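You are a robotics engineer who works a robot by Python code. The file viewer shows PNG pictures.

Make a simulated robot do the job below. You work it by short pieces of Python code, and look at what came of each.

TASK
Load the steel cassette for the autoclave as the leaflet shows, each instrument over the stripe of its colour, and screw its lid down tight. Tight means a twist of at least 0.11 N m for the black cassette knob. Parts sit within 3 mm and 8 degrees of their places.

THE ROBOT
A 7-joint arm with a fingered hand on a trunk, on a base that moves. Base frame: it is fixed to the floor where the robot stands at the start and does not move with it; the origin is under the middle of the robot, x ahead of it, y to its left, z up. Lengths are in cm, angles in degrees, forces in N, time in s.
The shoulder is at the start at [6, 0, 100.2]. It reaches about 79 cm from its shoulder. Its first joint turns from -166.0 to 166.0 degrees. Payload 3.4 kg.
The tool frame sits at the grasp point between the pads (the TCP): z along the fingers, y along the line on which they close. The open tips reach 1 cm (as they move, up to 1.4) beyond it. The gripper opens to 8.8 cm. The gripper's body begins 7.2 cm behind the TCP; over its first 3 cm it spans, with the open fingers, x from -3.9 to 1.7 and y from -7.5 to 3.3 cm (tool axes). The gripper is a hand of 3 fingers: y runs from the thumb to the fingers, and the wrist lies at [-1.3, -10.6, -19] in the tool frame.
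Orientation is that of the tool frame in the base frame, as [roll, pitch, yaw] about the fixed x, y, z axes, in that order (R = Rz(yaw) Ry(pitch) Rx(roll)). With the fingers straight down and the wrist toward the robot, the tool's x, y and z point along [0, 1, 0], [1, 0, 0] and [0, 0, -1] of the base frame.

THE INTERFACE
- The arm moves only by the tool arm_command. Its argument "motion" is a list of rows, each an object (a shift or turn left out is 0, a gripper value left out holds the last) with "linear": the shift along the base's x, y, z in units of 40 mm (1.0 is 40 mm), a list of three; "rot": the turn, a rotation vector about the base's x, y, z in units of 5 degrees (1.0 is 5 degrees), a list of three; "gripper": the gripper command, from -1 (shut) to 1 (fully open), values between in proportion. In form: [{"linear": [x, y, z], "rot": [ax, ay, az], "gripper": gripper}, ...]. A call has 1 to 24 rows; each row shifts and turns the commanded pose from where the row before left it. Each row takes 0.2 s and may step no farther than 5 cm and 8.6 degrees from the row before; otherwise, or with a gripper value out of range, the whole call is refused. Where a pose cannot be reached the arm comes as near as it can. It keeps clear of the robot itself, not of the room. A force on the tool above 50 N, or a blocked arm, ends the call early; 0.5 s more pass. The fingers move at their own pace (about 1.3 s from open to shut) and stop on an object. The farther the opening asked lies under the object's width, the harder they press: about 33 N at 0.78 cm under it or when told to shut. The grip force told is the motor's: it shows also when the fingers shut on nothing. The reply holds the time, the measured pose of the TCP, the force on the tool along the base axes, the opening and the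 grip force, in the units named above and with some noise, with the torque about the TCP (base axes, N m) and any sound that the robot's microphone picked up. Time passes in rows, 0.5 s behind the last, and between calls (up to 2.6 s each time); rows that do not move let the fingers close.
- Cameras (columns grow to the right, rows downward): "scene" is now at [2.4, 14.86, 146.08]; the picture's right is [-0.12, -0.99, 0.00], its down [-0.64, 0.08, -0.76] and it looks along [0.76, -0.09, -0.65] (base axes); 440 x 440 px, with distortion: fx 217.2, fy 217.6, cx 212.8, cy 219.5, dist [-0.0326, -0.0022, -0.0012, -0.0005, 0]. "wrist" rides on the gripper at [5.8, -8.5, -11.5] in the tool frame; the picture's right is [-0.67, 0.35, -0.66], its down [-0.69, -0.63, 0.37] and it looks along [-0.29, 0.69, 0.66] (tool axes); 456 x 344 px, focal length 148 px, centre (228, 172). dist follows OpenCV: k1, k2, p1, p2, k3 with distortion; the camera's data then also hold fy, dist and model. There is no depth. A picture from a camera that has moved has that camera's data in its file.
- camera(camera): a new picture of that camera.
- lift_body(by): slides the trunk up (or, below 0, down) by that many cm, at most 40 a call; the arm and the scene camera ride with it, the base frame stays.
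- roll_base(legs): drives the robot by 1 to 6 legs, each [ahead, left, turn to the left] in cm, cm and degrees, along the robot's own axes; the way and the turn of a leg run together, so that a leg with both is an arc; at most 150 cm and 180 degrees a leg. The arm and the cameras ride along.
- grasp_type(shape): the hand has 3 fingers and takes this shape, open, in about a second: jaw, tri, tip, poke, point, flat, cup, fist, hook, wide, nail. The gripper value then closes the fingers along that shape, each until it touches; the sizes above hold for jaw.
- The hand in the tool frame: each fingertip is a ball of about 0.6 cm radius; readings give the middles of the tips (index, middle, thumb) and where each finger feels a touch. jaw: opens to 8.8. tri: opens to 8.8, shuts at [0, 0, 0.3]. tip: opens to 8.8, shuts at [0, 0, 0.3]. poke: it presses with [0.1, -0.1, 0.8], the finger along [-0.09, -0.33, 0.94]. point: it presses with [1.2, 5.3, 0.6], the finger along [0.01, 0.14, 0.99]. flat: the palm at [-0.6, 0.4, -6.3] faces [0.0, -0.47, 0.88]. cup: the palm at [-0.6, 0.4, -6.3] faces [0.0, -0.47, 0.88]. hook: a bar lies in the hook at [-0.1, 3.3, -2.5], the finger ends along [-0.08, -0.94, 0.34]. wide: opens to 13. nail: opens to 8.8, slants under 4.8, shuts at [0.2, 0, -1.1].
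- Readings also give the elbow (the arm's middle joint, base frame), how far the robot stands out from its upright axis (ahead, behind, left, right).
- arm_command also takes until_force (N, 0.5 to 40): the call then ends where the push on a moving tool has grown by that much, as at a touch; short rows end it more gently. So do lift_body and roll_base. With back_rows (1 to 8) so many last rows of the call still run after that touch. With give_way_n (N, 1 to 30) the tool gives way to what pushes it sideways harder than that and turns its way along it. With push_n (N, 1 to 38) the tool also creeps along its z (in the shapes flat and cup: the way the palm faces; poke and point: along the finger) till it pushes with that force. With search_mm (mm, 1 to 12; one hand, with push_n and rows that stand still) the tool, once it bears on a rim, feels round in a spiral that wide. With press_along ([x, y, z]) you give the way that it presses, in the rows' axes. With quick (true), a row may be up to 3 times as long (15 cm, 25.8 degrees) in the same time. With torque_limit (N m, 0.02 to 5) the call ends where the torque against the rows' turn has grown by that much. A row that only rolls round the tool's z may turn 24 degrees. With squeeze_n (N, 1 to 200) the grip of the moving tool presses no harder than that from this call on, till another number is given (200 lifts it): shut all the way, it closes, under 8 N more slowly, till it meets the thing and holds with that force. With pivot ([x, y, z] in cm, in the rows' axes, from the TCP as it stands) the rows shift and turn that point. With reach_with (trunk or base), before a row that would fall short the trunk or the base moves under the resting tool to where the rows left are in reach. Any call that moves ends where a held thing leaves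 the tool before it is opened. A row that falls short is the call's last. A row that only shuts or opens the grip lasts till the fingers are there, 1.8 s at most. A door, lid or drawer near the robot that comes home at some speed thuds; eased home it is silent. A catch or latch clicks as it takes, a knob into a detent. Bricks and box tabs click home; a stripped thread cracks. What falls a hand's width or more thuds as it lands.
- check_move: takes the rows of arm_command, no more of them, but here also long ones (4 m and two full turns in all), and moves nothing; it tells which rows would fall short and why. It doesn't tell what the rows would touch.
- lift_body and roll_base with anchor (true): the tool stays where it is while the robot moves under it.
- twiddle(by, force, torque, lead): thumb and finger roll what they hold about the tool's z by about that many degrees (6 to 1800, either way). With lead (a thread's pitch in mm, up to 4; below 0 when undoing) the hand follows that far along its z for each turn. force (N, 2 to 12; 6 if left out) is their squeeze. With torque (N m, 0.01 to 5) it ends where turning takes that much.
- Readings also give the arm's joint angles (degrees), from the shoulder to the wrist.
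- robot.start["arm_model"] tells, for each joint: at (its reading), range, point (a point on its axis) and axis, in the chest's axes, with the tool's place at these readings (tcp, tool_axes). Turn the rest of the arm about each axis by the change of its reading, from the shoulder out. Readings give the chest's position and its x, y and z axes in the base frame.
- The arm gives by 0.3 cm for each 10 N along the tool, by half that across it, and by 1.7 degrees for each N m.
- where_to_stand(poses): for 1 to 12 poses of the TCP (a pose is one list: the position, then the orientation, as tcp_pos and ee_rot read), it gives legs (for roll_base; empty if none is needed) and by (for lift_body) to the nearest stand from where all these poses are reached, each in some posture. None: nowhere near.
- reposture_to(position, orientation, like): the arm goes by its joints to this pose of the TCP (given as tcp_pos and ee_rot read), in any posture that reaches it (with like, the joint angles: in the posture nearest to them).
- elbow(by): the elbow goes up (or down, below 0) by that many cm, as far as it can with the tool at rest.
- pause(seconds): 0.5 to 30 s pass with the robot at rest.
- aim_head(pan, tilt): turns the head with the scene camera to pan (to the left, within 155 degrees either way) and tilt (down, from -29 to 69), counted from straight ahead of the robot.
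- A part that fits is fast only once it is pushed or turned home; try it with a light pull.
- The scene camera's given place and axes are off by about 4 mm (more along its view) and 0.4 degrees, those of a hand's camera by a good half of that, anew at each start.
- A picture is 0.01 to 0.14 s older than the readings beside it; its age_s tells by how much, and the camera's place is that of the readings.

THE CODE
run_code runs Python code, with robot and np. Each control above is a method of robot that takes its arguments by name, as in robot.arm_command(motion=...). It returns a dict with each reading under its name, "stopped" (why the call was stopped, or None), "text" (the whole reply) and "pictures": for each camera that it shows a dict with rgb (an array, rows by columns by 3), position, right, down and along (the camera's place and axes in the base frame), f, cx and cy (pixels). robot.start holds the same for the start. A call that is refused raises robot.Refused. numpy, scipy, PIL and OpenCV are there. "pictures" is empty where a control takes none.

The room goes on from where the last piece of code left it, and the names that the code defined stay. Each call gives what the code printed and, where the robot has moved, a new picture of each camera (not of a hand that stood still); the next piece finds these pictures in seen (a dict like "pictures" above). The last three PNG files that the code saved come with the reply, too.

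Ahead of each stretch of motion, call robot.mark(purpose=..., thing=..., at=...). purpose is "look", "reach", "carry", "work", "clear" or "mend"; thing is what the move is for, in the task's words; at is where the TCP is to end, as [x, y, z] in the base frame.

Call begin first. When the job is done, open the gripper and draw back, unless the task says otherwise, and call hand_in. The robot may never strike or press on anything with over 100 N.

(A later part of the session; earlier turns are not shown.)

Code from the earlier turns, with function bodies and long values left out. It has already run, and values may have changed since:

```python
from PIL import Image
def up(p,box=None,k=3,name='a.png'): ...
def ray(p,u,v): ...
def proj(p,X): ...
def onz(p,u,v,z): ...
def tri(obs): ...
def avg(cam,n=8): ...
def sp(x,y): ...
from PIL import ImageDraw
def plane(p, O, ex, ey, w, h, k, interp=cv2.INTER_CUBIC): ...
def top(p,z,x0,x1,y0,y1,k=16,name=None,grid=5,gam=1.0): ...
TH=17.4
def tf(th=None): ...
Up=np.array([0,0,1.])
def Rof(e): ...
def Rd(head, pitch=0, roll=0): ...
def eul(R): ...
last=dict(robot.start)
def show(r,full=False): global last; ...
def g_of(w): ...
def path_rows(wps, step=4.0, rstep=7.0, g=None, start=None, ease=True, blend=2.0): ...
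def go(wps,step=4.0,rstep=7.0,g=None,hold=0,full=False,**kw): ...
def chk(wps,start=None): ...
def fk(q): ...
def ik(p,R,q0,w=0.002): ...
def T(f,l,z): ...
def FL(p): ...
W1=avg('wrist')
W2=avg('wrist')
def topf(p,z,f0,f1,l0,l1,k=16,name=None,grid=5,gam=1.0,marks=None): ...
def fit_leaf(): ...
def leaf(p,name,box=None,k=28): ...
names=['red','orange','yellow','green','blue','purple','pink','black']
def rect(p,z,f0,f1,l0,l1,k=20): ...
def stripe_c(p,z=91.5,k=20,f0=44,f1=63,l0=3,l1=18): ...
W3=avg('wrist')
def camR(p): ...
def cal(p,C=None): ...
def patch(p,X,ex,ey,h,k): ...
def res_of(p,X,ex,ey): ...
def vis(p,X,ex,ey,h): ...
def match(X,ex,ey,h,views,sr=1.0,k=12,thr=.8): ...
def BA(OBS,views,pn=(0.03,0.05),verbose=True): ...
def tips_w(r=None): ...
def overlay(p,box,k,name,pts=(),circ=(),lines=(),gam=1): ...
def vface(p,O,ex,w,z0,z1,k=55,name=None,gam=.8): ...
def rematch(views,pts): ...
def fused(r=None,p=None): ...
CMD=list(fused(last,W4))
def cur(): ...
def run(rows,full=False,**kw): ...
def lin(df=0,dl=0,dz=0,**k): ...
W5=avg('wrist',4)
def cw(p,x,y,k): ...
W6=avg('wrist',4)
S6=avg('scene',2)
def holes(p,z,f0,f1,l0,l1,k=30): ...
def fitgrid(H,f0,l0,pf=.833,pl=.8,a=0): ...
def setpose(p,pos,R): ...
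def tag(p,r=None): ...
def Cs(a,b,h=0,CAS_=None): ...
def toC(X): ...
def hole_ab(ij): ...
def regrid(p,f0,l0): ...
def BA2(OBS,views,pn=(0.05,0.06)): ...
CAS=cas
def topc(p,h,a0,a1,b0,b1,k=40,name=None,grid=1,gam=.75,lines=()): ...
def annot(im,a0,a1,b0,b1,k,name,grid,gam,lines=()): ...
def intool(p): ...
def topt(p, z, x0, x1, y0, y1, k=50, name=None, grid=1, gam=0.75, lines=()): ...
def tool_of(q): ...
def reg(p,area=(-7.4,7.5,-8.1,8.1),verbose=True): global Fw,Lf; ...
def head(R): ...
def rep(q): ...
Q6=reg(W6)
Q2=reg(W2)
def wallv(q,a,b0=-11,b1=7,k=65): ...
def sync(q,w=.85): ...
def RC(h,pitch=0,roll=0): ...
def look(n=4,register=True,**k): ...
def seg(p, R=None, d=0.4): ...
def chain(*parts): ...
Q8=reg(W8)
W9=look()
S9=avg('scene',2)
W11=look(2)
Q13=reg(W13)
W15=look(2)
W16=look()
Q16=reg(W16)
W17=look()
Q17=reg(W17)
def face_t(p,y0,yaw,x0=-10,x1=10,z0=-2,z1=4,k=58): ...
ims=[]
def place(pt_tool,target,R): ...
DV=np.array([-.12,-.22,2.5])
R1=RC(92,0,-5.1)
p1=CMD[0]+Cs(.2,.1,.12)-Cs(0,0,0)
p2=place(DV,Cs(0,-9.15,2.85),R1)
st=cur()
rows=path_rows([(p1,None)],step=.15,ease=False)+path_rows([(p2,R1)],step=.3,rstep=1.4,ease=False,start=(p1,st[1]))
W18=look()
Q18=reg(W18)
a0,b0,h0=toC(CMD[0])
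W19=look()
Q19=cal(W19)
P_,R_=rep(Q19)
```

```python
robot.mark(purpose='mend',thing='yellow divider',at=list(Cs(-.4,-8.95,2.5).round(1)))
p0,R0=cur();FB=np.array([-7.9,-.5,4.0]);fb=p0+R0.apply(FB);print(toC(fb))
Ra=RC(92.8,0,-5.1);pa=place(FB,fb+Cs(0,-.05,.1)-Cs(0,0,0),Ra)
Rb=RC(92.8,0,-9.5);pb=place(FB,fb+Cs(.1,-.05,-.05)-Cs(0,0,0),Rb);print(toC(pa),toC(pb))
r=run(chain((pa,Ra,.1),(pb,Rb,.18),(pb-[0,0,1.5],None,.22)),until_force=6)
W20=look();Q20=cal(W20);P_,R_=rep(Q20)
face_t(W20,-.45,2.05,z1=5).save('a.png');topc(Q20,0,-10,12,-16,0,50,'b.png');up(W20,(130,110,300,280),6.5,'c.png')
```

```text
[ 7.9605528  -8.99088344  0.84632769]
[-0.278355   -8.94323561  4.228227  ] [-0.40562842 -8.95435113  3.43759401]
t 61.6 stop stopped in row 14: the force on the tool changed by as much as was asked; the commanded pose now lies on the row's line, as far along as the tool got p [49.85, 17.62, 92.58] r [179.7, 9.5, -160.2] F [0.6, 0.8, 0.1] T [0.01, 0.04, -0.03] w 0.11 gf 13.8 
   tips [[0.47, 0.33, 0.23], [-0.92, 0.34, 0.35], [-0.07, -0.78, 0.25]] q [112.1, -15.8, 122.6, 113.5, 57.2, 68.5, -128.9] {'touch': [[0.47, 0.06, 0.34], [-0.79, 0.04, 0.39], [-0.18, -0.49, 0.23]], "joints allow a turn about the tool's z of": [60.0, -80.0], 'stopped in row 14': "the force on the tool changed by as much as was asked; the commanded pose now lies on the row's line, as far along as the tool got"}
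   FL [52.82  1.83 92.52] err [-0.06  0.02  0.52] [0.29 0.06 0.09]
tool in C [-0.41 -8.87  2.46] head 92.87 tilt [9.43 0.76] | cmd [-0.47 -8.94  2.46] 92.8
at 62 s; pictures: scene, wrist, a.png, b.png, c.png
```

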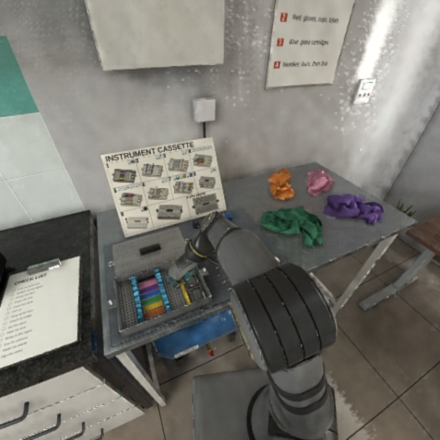

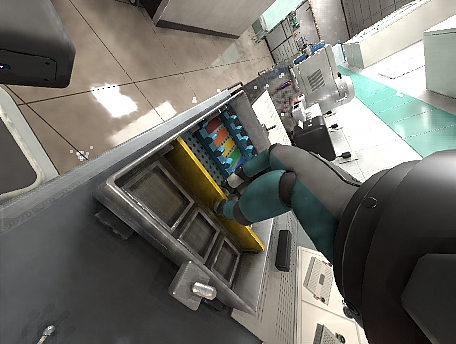

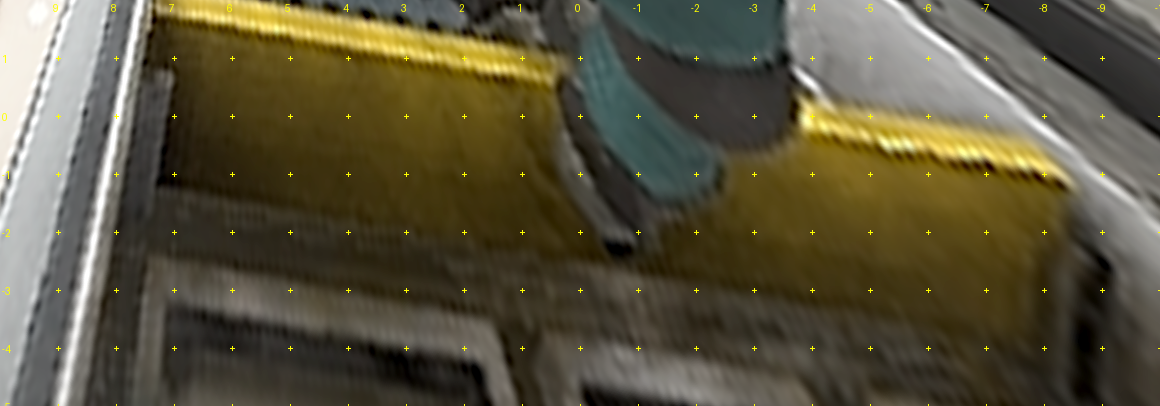

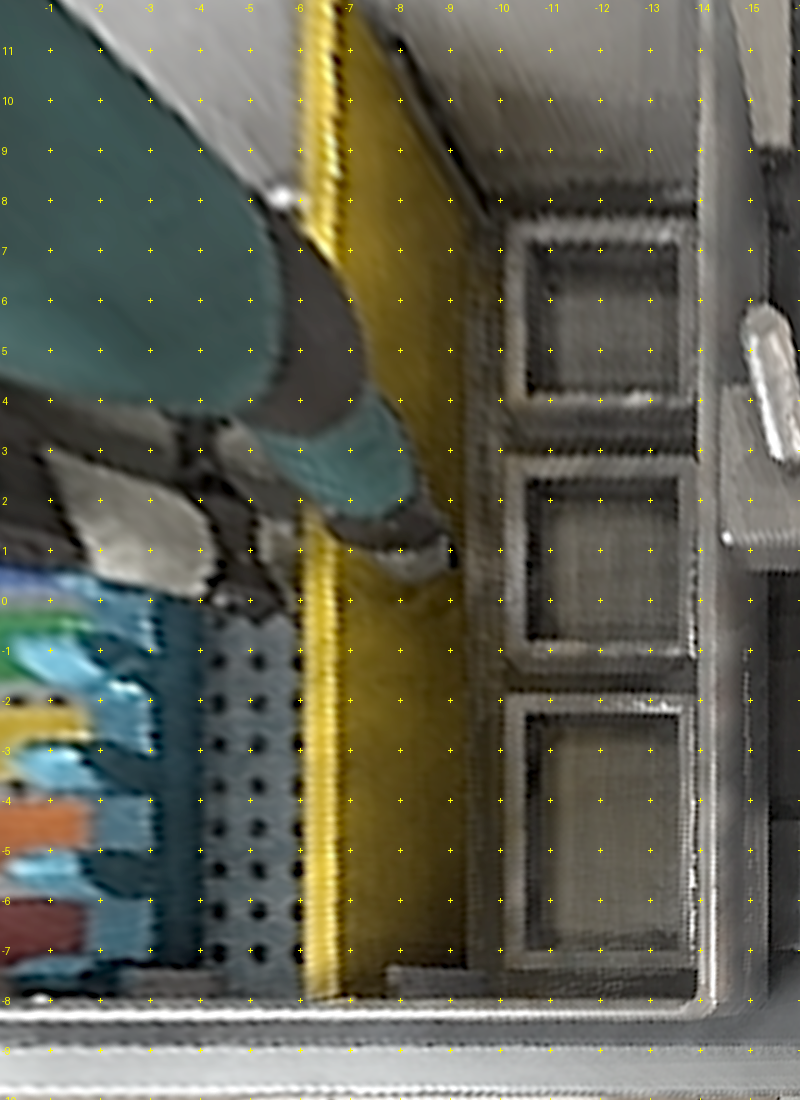

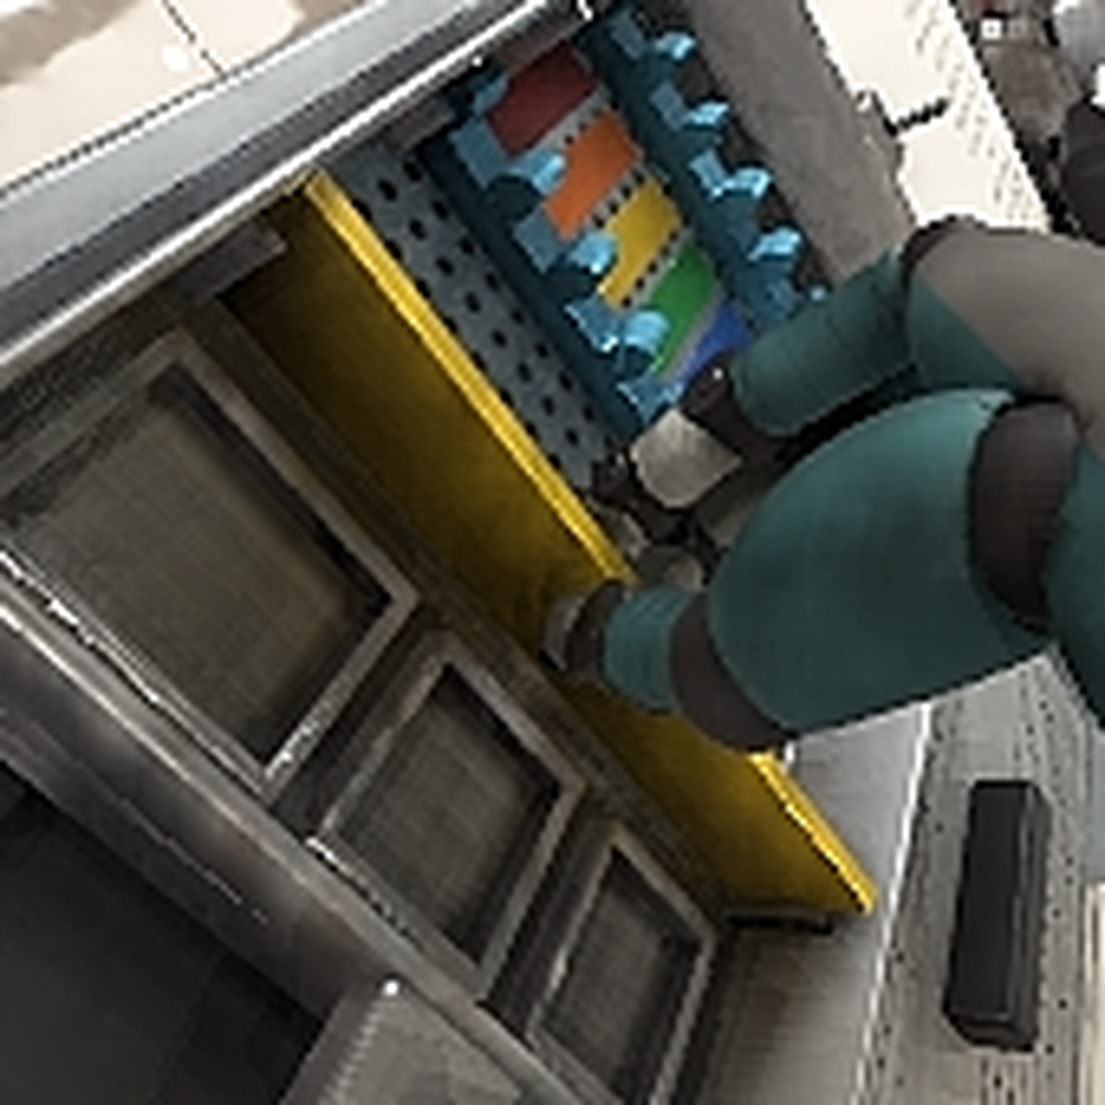

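```python
def prof(p,x,k=70,tool=None):
    # y to the right, z down, on tool plane x
    if tool is None: im=plane(intool(p),[x,-7,-8],[0,1,0],[0,0,1],13,10,k)
    else:
        P_,R_=tool;im=plane(cal(p),P_+R_.apply([x,-7,-8]),R_.apply([0,1,0]),R_.apply([0,0,1]),13,10,k)
    im=Image.fromarray((255*(im/255.)**.7).astype(np.uint8));d=ImageDraw.Draw(im)
    for z in range(-8,3):
        d.text((2,(z+8)*k-5),str(z),fill=(255,255,0))
        for y in range(-7,7):u,v=(y+7)*k,(z+8)*k;d.line([u-2,v,u+2,v],fill=(255,255,0));d.line([u,v-2,u,v+2],fill=(255,255,0))
    for y in range(-7,7):d.text(((y+7)*k,2),str(y),fill=(255,255,0))
    return np.array(im)
Image.fromarray(np.vstack([np.hstack([prof(W6,0,45),prof(S6,0,45,tool_of(Q6))]),np.hstack([prof(W9,0,45),prof(S9,0,45,W9['tcp'])])])).save('a.png')
ims=[topf(cal(p),91.2,43,69,-28,-7,27,grid=1,gam=.8) for p in(W2,W3)]
Image.fromarray(np.hstack(ims)).save('b.png')
ims=[topf(cal(p),91.2,43,69,-28,-7,27,grid=1,gam=.8) for p in(W1,W9)]
Image.fromarray(np.hstack(ims)).save('c.png')
print([FL(p['position']).round(1) for p in(W2,W3,W1,W9)])
```

```text
[array([ 44.6,   6.7, 117.5]), array([ 63.3,  -9. , 110. ]), array([ 33.8, -18. , 133.4]), array([ 75.6, -23.9, 106.8])]
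at 62 s; pictures: a.png, b.png, c.png
```

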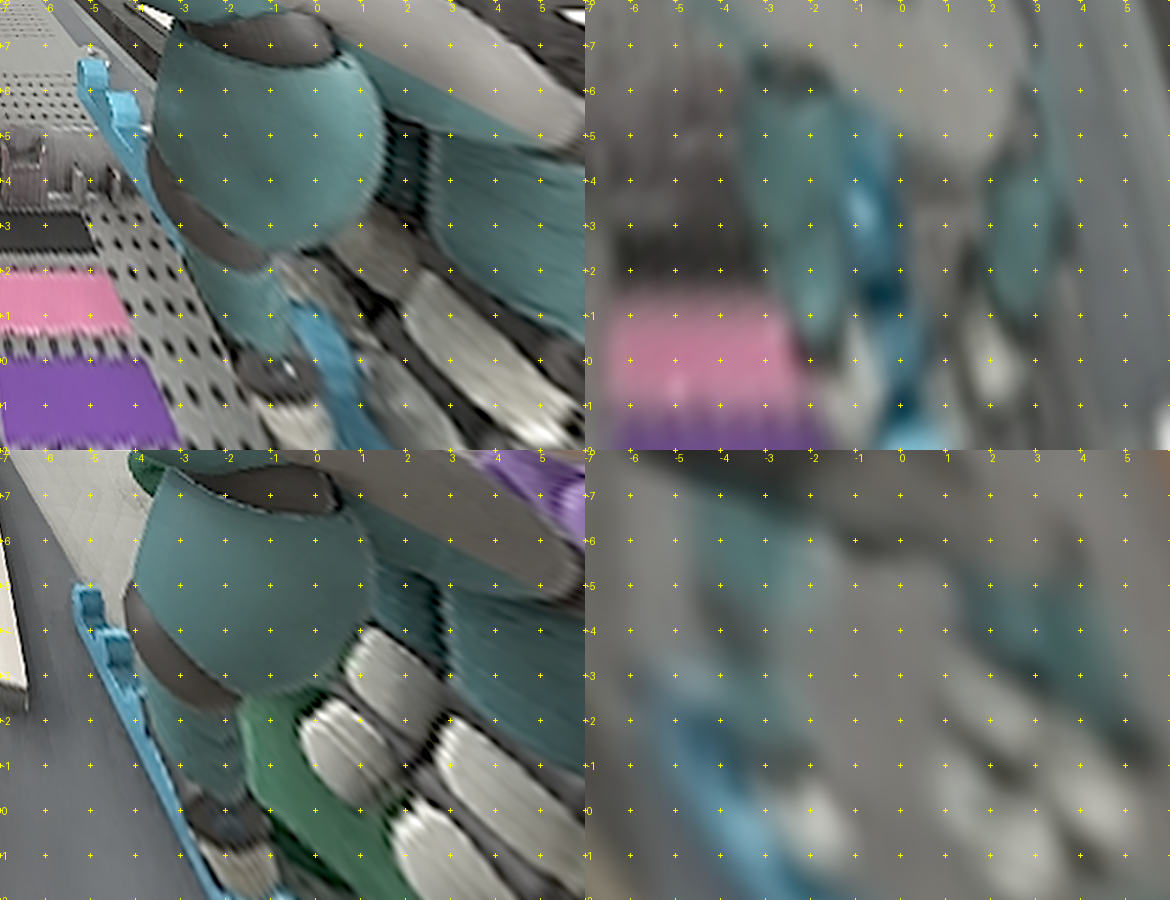

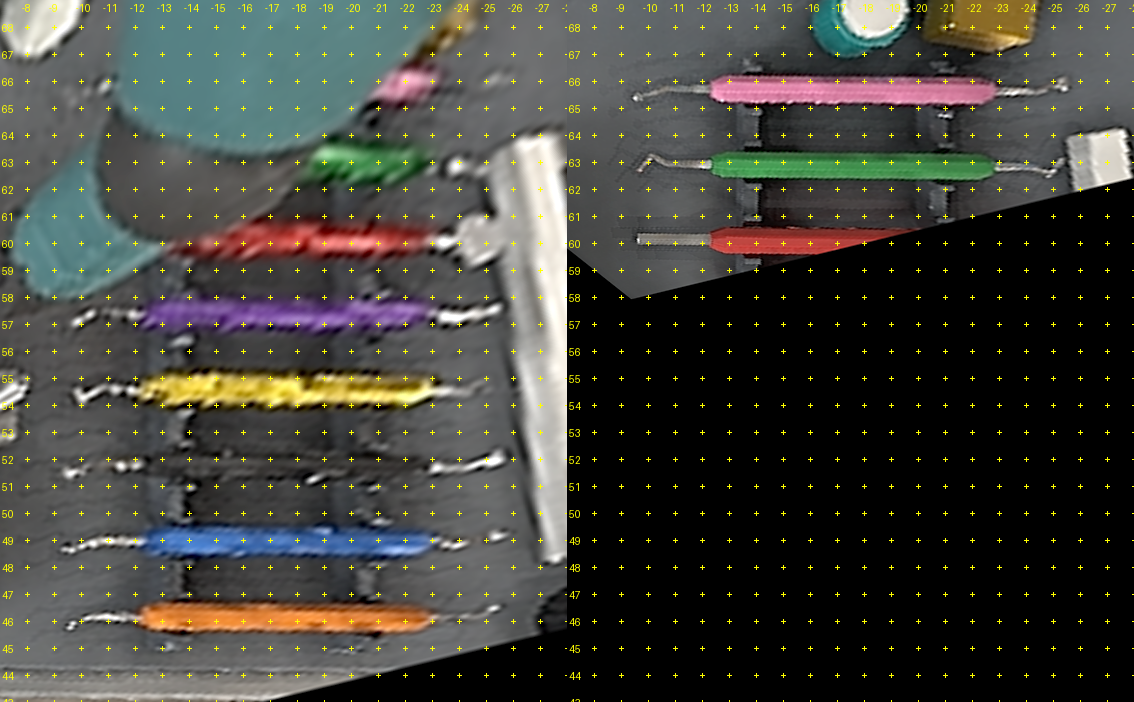

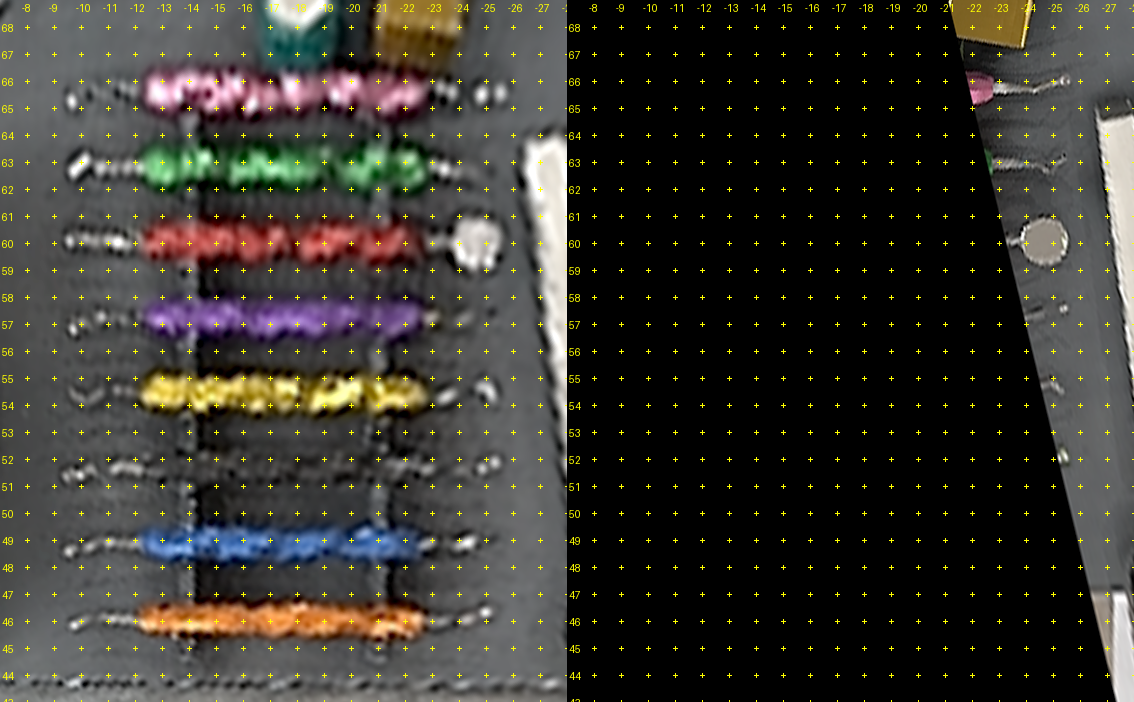

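```python
up(W5,(50,225,290,344),5,'a.png');up(W3,(30,220,250,344),5.4,'b.png')
im=plane(Q8,Cs(8.5,3.0,2.6),-tf(CAS[3])[0],-Up,17,3.2,68);a=annot(im,-.6,2.6,-8.5,8.5,68,None,1,.6)
im=plane(Q13,Cs(8.5,-3.0,2.6),-tf(CAS[3])[0],-Up,17,3.2,68);b=annot(im,-.6,2.6,-8.5,8.5,68,None,1,.6)
c=topc(Q13,1.3,-8.5,8.5,1.5,5.5,68,gam=.6).rotate(90,expand=True)
d=face_t(W11,-.82,-.2,-8.5,8.5,-1,2,68)
Image.fromarray(np.vstack([a,b,c,d])).save('c.png')
```

```text
at 62 s; pictures: a.png, b.png, c.png
```

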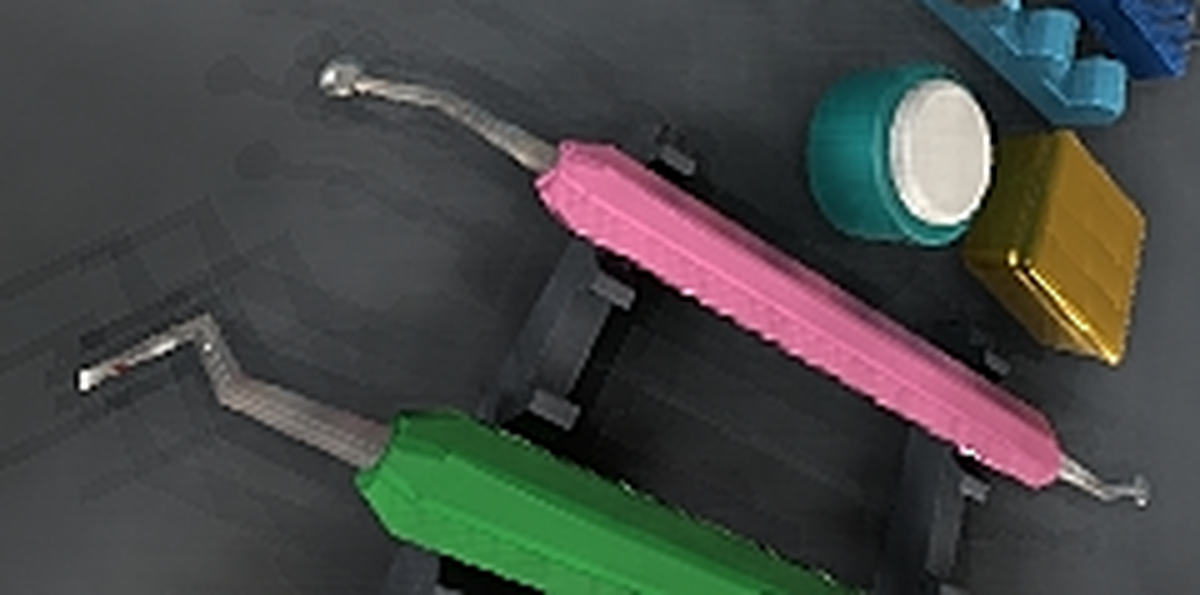

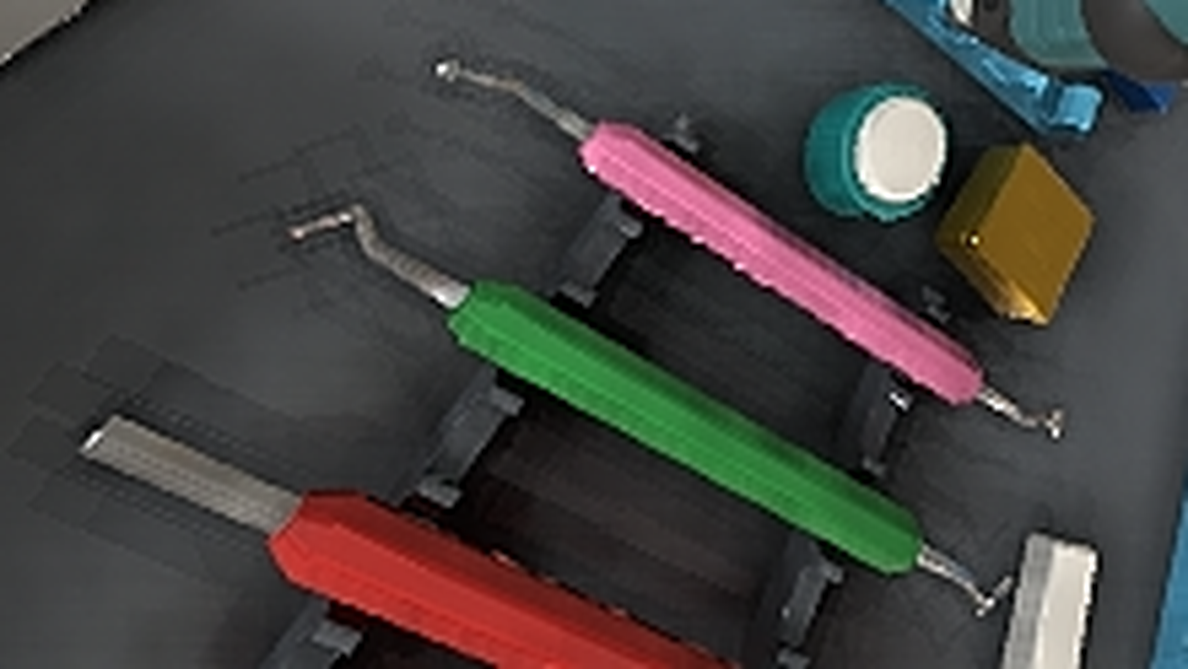

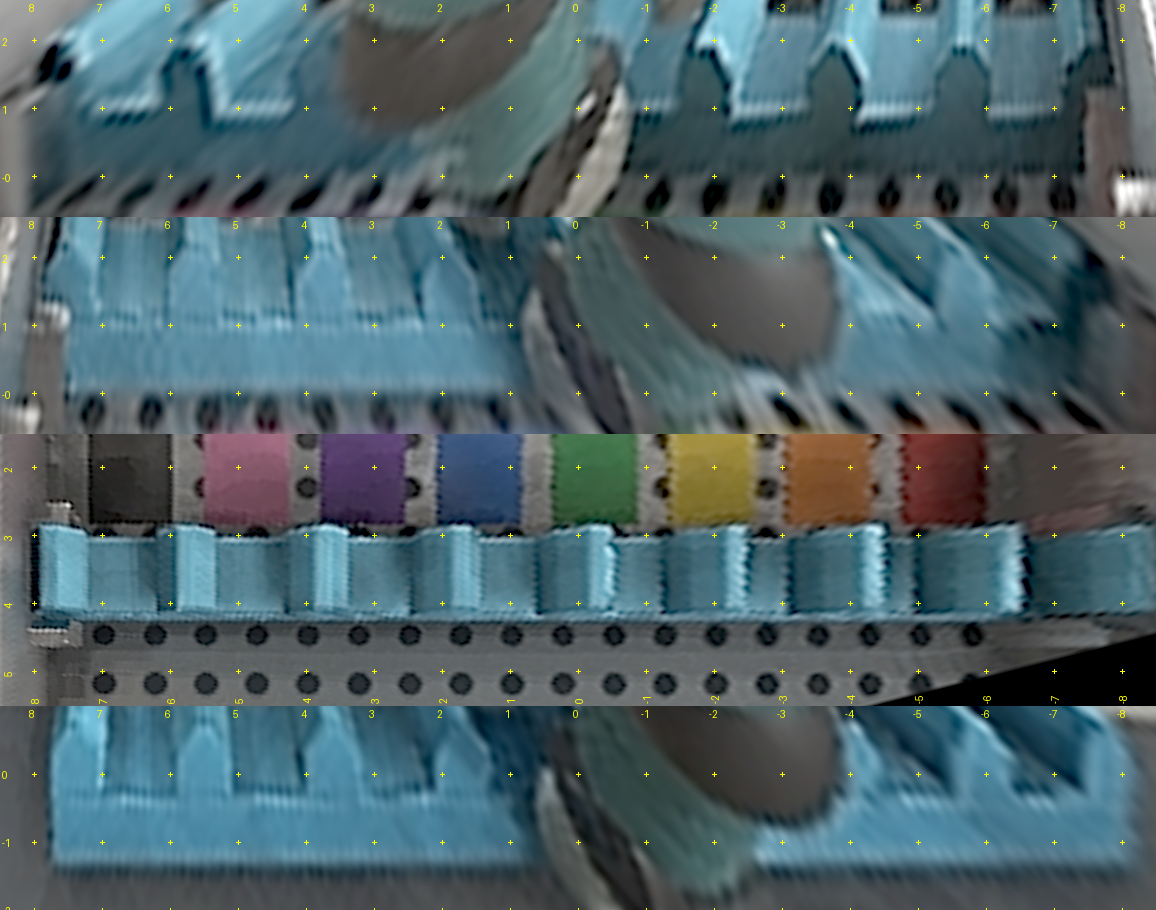

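```python
def drop(x0,h0,r0,mu,N=None,Tt=.3,dt=1e-4):
    x=np.array(x0,float);y=np.array(h0,float);th=np.radians(r0).astype(float);n=len(x)
    vx=np.zeros(n);vy=np.zeros(n);w=np.zeros(n);I=.5*.51**2;rad=.5/np.cos(np.pi/8)
    ang=np.pi/8+np.arange(8)*np.pi/4
    tooth=np.array([(.55,1.0),(.55,1.5),(.85,2.03),(1.05,2.03),(1.35,1.5),(1.35,1.0)])
    K=4e5;D=500
    def force(px,py,nx,ny,pen):
        rx=px-x[:,None];ry=py-y[:,None];ux=vx[:,None]-w[:,None]*ry;uy=vy[:,None]+w[:,None]*rx
        fn=np.where(pen>0,np.maximum(K*pen-D*(ux*nx+uy*ny),0),0);ut=-ux*ny+uy*nx
        ft=-np.clip(ut*1500,-mu[:,None]*fn,mu[:,None]*fn)
        fx=fn*nx-ft*ny;fy=fn*ny+ft*nx;return fx.sum(1),fy.sum(1),(rx*fy-ry*fx).sum(1)
    e=np.diff(tooth,axis=0);nn=np.c_[-e[:,1],e[:,0]];nn/=np.linalg.norm(nn,axis=1)[:,None];cc=(nn*tooth[:-1]).sum(1)
    tv=np.vstack([tooth[1:4],tooth[1:4]*[-1,1]])
    for it in range(int(Tt/dt)):
        px=x[:,None]+rad*np.cos(th[:,None]+ang);py=y[:,None]+rad*np.sin(th[:,None]+ang)
        F=np.array(force(px,py,0*px,0*px+1,1-py));sg=np.sign(px)
        d=cc-(np.abs(px)[...,None]*nn[:,0]+py[...,None]*nn[:,1]);i=d.argmin(2)
        F+=force(px,py,nn[i,0]*sg,nn[i,1],d.min(2))
        fa=th[:,None]+np.arange(8)*np.pi/4;c,s=np.cos(fa),np.sin(fa)
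        d=.5-((tv[:,0]-x[:,None])[...,None]*c[:,None]+(tv[:,1]-y[:,None])[...,None]*s[:,None]);i=d.argmin(2)
        F+=force(tv[:,0]+0*x[:,None],tv[:,1]+0*x[:,None],-np.take_along_axis(c,i,1),-np.take_along_axis(s,i,1),d.min(2))
        vx+=F[0]*dt;vy+=(F[1]-981)*dt;w+=F[2]/I*dt;x+=vx*dt;y+=vy*dt;th+=w*dt
    return x,y,np.degrees(th)
import itertools
cs=[(x,h,r,m) for (x,h) in[(0,2.1),(.1,2.1),(.2,2.2),(.33,2.35),(.45,2.6),(0,3.0),(.1,3.0),(.2,3.0),(.3,3.0)] for r in(0,-8,-15,-22) for m in(.3,.6,1.0)]
A=np.array(cs);x,y,th=drop(A[:,0],A[:,1],A[:,2],A[:,3])
for i in range(0,len(cs),12):print(cs[i][:2],th[i:i+12].round().reshape(4,3).tolist(),y[i:i+12].max().round(2))
```

```text
(0, 2.1) [[0.0, 0.0, 0.0], [0.0, 0.0, 0.0], [-0.0, 0.0, -0.0], [-20.0, -20.0, -20.0]] 1.54
(0.1, 2.1) [[8.0, 20.0, 27.0], [0.0, 0.0, 4.0], [-0.0, 11.0, 8.0], [0.0, 11.0, 9.0]] 1.54
(0.2, 2.2) [[45.0, 57.0, 75.0], [0.0, 33.0, 38.0], [0.0, 2.0, 4.0], [-45.0, -0.0, 0.0]] 1.53
(0.33, 2.35) [[45.0, 39.0, 40.0], [45.0, 45.0, 45.0], [0.0, 60.0, 71.0], [-0.0, 45.0, 37.0]] 1.54
(0.45, 2.6) [[45.0, 62.0, 90.0], [45.0, 51.0, 49.0], [45.0, 45.0, 45.0], [-0.0, 82.0, 90.0]] 1.54
(0, 3.0) [[0.0, 0.0, 0.0], [45.0, 41.0, 30.0], [30.0, 20.0, 12.0], [-20.0, -20.0, -20.0]] 1.54
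(0.1, 3.0) [[8.0, 31.0, 45.0], [0.0, 1.0, 4.0], [45.0, 45.0, 29.0], [45.0, 45.0, 45.0]] 1.54
(0.2, 3.0) [[56.0, 90.0, 90.0], [-0.0, 11.0, 14.0], [-0.0, 0.0, 0.0], [15.0, 1.0, 6.0]] 1.53
(0.3, 3.0) [[80.0, 45.0, 45.0], [-0.0, 45.0, 45.0], [-14.0, 19.0, 25.0], [-52.0, 18.0, 19.0]] 1.54
at 62 s; pictures: none, as the robot has not moved
```

```python
INS=dict(orange=46.1,blue=48.9,black=51.7,yellow=54.5,purple=57.3,red=60.1,green=62.9,pink=65.7);IL=-17.55;IZ=91.22
STR=dict(zip(names,(np.arange(8)-3.5)*1.9))
HP=np.array([0,0,.38])
Rr=Rd(TH+1.2,8);pg=place(HP+[-1.9,0,0],T(60.1,IL,IZ),Rr)
wps=[(CMD[0]+[0,0,4.5],None),(T(55.5,-3,99.5),Rd(TH+60,3,-5)),(T(59.5,-13.5,97.5),Rd(TH+10,8)),(pg+[0,0,3],Rr)]
Rp=RC(1.2,22)
chk(wps+[(pg,None),(pg+[0,0,6],None),(Cs(-6,1.9,8),Rp),(Cs(-6.4,1.9,2.3),None)])
robot.mark(purpose='clear',thing='yellow divider',at=list((CMD[0]+[0,0,4.5]).round(1)))
r=run([dict(gripper=g_of(1.7))])
robot.mark(purpose='reach',thing='red instrument',at=list(pg.round(1)))
r=go(wps,step=3.2,rstep=7.5);print(last['elbow'])
W21=look();S21=avg('scene',2)
up(W21,None,2.6,'a.png');topf(cal(W21),IZ,47,69,-28,-7,50,'b.png',grid=1,gam=.8);up(S21,(100,200,300,350),5,'c.png')
```

```text
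every row is in reach
fingertips at the last pose, as now bent (base frame): [[41.1, 26.7, 91.9], [41.5, 25.4, 91.9], [40.3, 25.8, 92.4]]
t 62.9 stop None p [49.8, 17.61, 92.54] r [179.6, 9.5, -160.2] F [-0.7, 0.7, 0.6] T [0.02, 0.03, 0.03] w 1.81 gf 0.0 
   tips [[0.5, 1.35, 0.31], [-0.9, 1.54, 0.29], [-0.02, -1.57, 0.24]] q [112.1, -15.7, 122.6, 113.6, 57.2, 68.4, -129.1] {'mean force': [0.26, 0.55, 0.3], "joints allow a turn about the tool's z of": [60.0, -80.0]}
   FL [52.79  1.82 92.5 ] err [-0.03 -0.01 -0.01] [ 0.35 -0.02  0.14]
t 66.4 stop None p [62.01, 2.96, 94.62] r [-172.1, -0.2, 108.6] F [-0.2, 0.5, -0.1] T [0.0, 0.02, 0.01] w 1.86 gf 0.0 
   tips [[0.5, 1.35, 0.31], [-0.9, 1.54, 0.29], [0.04, -1.69, 0.23]] q [116.0, -25.9, 106.9, 105.0, 49.6, 47.5, -48.4] {"joints allow a turn about the tool's z of": [130.0, -100.0]}
   FL [ 60.04 -15.76  94.69] err [-0.07 -0.11  0.09] [ 0.22 -0.05  0.01]
[25.84, 6.38, 123.24]
at 66 s; pictures: scene, wrist, a.png, b.png, c.png
```

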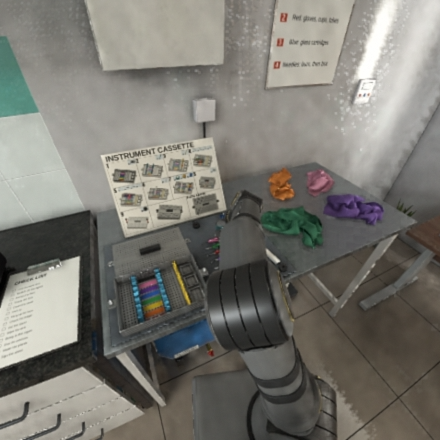

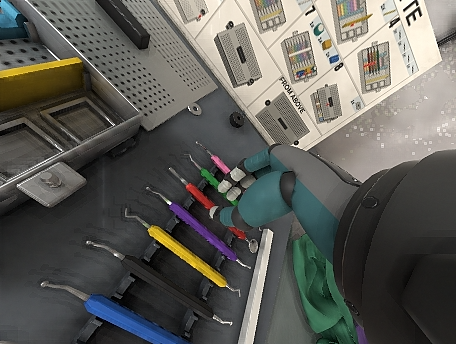

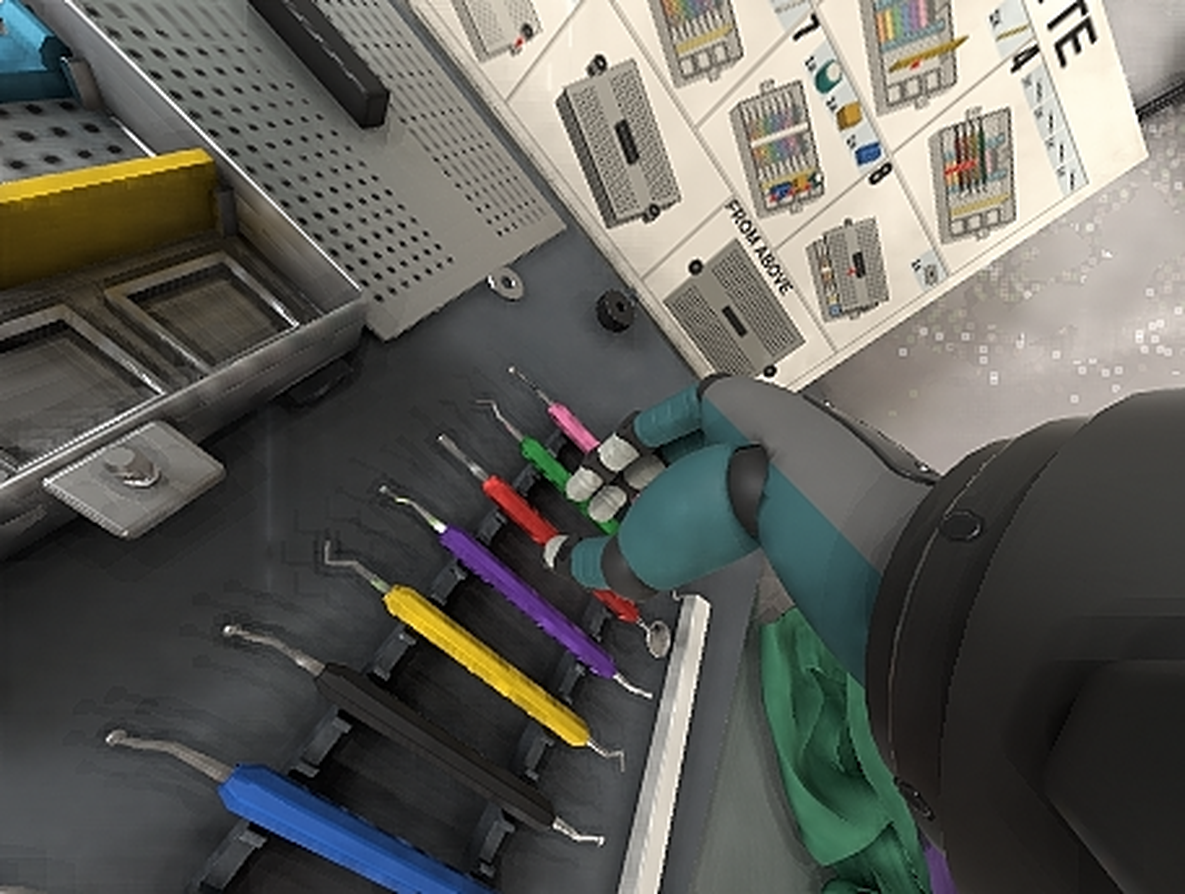

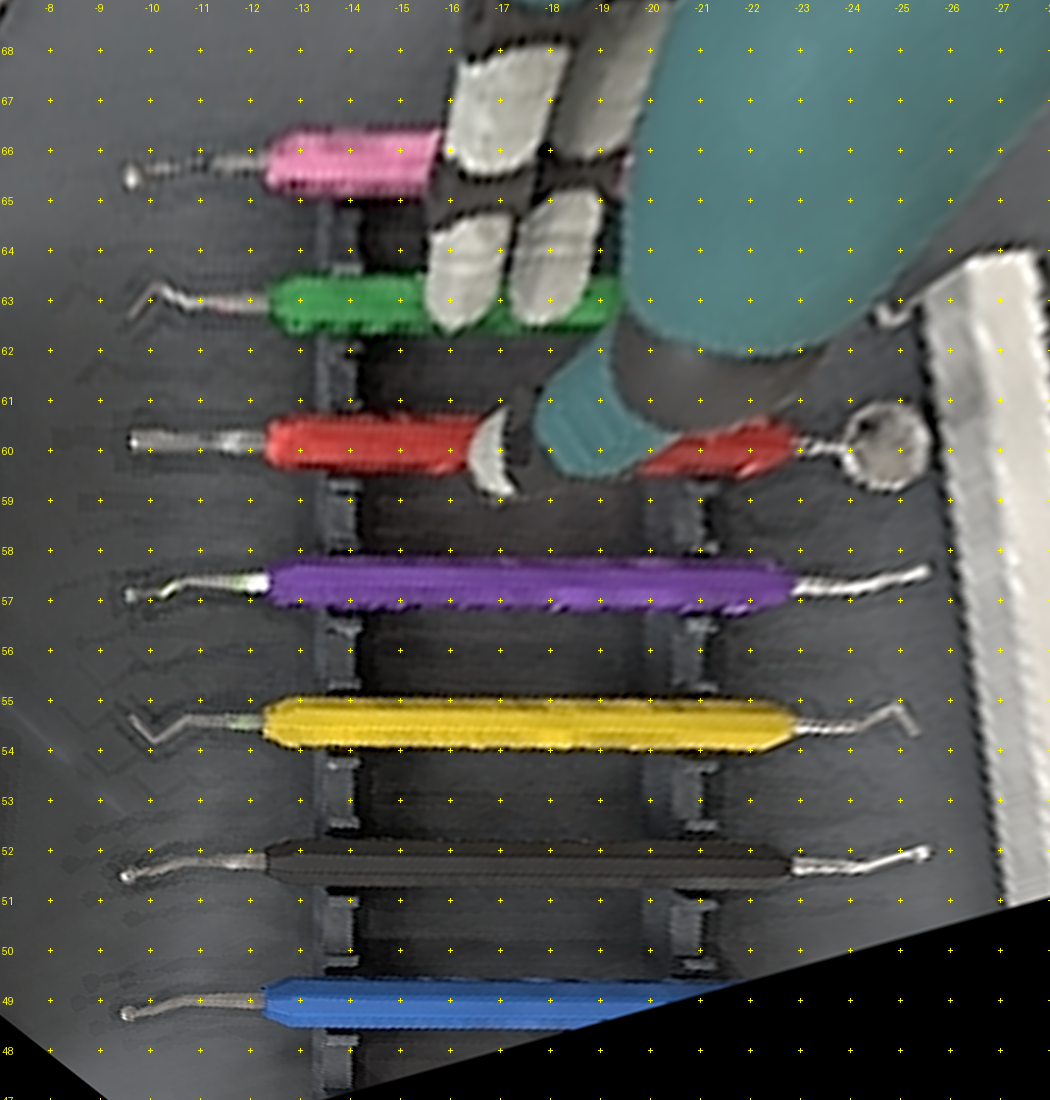

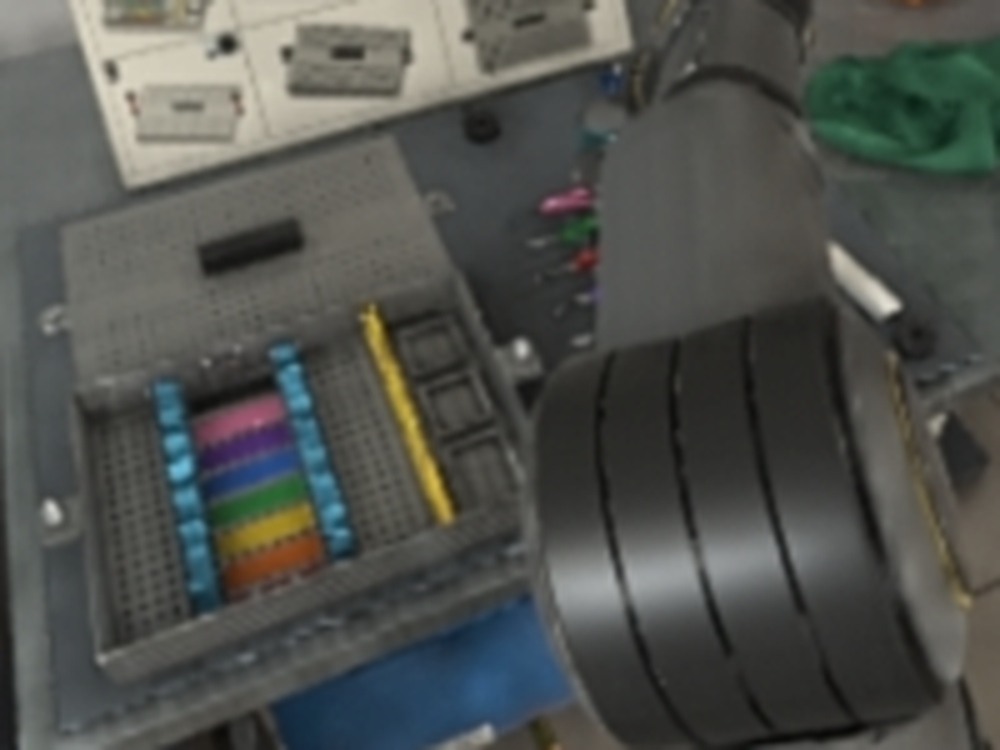

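```python
sync(cal(W21),.5)
Rr=Rd(TH+.8,8);pg=place(HP+[-1.9,-.05,0],T(60.13,-17.57,IZ),Rr)
r=run(chain((pg+[0,0,1.2],Rr,.9),(pg,None,.6))+[{},dict(gripper=-1)],squeeze_n=12)
W22=look(2)
print(FL(fused(last,W22)[0]).round(2),FL(pg).round(2))
topt(W22,.38,-12,8,-3.5,3.5,56,'a.png');up(W22,(130,110,300,280),6.5,'c.png')
```

```text
t 68.8 stop None p [62.15, 3.15, 91.99] r [-172.5, 0.3, 108.1] F [-1.3, -0.6, 12.7] T [-0.02, -0.18, 0.0] w 0.66 gf 4.8 
   tips [[0.5, 0.61, 0.29], [-0.89, 0.55, 0.12], [-0.02, -1.12, 0.35]] q [119.0, -28.0, 111.1, 107.5, 54.2, 43.2, -52.0] {'mean force': [-0.04, 0.08, 12.37], 'touch': [[0.48, 0.25, 0.34], [-0.87, 2.19, -0.16], [-0.01, -0.68, 0.47]], "joints allow a turn about the tool's z of": [140.0, -100.0]}
   FL [ 60.26 -15.68  91.91] err [ 0.05 -0.01  0.32] [-0.22 -0.48 -0.14]
[ 60.26 -15.73  91.89] [ 60.21 -15.67  91.59]
at 69 s; pictures: scene, wrist, a.png, c.png
```

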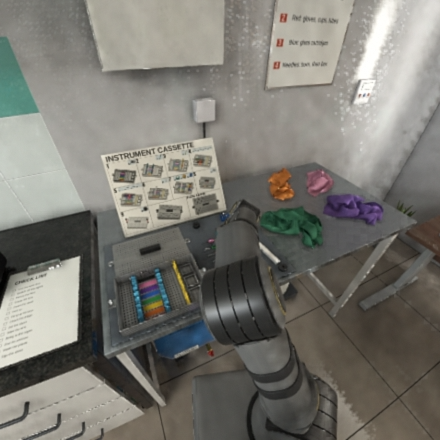

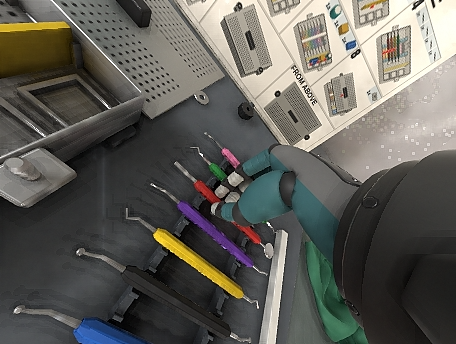

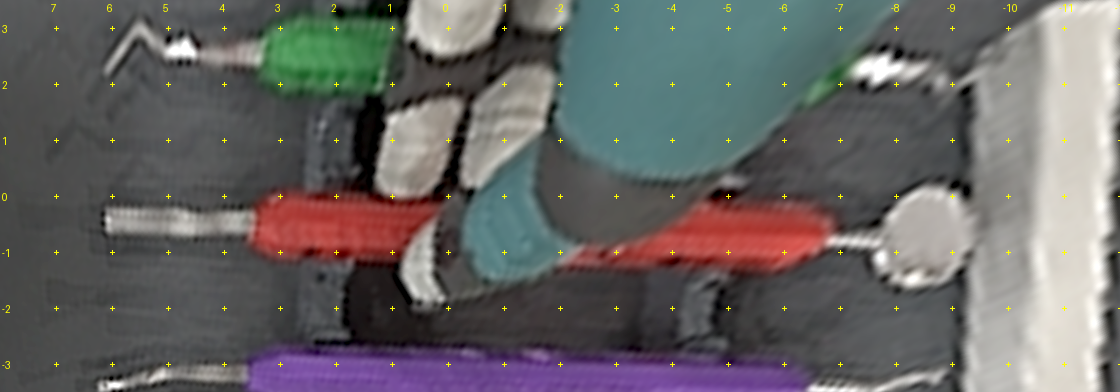

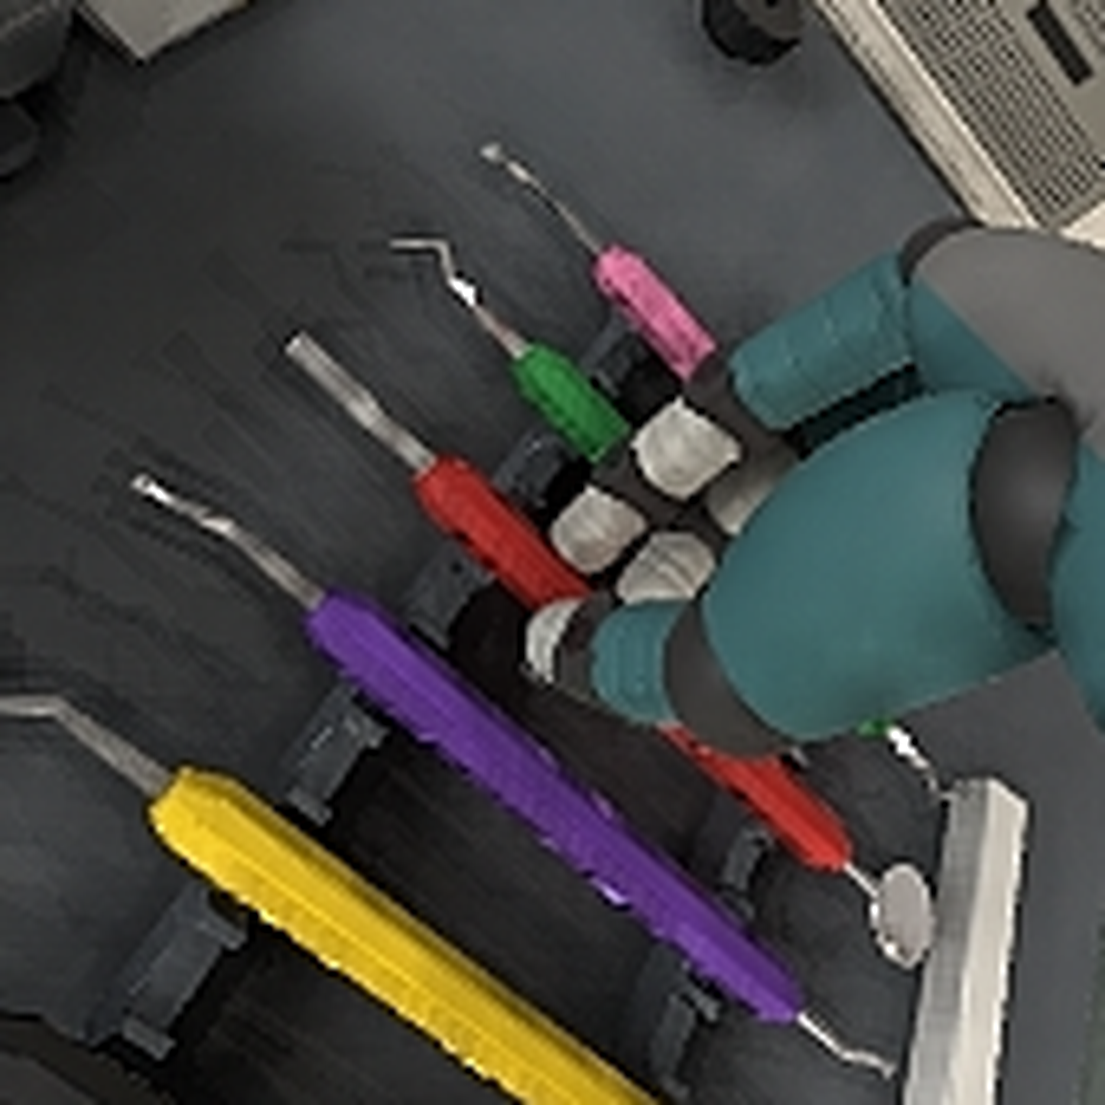

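```python
robot.mark(purpose='mend',thing='red instrument',at=list((CMD[0]+[0,0,1.8]).round(1)))
CMD[0]=CMD[0]-[0,0,.08]
HP=np.array([-.15,0,.45])
Rg=Rd(TH+.8,-8);pg=place(HP,T(62.9,-17.58,IZ),Rg)
r=run([lin(dz=.5,gripper=g_of(1.45)),lin(dz=.4),lin(dz=.6)])
robot.mark(purpose='reach',thing='green instrument',at=list(pg.round(1)))
r=go([(CMD[0]+T(.9,-.7,.6),Rd(TH+.8,2)),(pg+[0,0,1.7],Rg)],step=1.2,rstep=5)
W23=look();topf(cal(W23),IZ,53,71,-28,-7,52,'b.png',grid=1,gam=.8,marks=[FL(t) for t in tips_w()]);print(FL(pg),[FL(t).round(2) for t in tips_w()])
```

```text
t 69.9 stop None p [62.04, 3.19, 92.95] r [-172.1, 0.0, 108.1] F [-0.8, 0.8, -0.7] T [0.01, 0.01, -0.01] w 1.39 gf 0.0 
   tips [[0.49, 1.18, 0.29], [-0.82, 1.18, 0.19], [-0.03, -1.39, 0.29]] q [117.5, -27.3, 109.2, 106.4, 52.1, 45.2, -50.1] {"joints allow a turn about the tool's z of": [140.0, -100.0]}
   FL [ 60.19 -15.56  92.99] err [-0.03  0.11 -0.1 ] [ 0.02 -0.06 -0.01]
t 71.4 stop None p [65.08, 2.13, 93.32] r [171.9, 0.3, 108.4] F [0.3, 0.1, -0.8] T [0.02, 0.02, 0.02] w 1.41 gf 0.0 
   tips [[0.49, 1.18, 0.29], [-0.88, 1.37, 0.32], [-0.03, -1.39, 0.29]] q [127.0, -18.0, 120.6, 113.9, 71.9, 28.8, -75.1] {"joints allow a turn about the tool's z of": [160.0, -120.0]}
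   FL [ 62.78 -17.45  93.35] err [-0.06 -0.02 -0.02] [-0.27 -0.09  0.21]
[ 62.83528388 -17.43088904  91.66562063] [array([ 63.94, -16.92,  93.2 ]), array([ 64.16, -18.29,  93.2 ]), array([ 61.4 , -17.48,  92.84])]
at 71 s; pictures: scene, wrist, b.png
```

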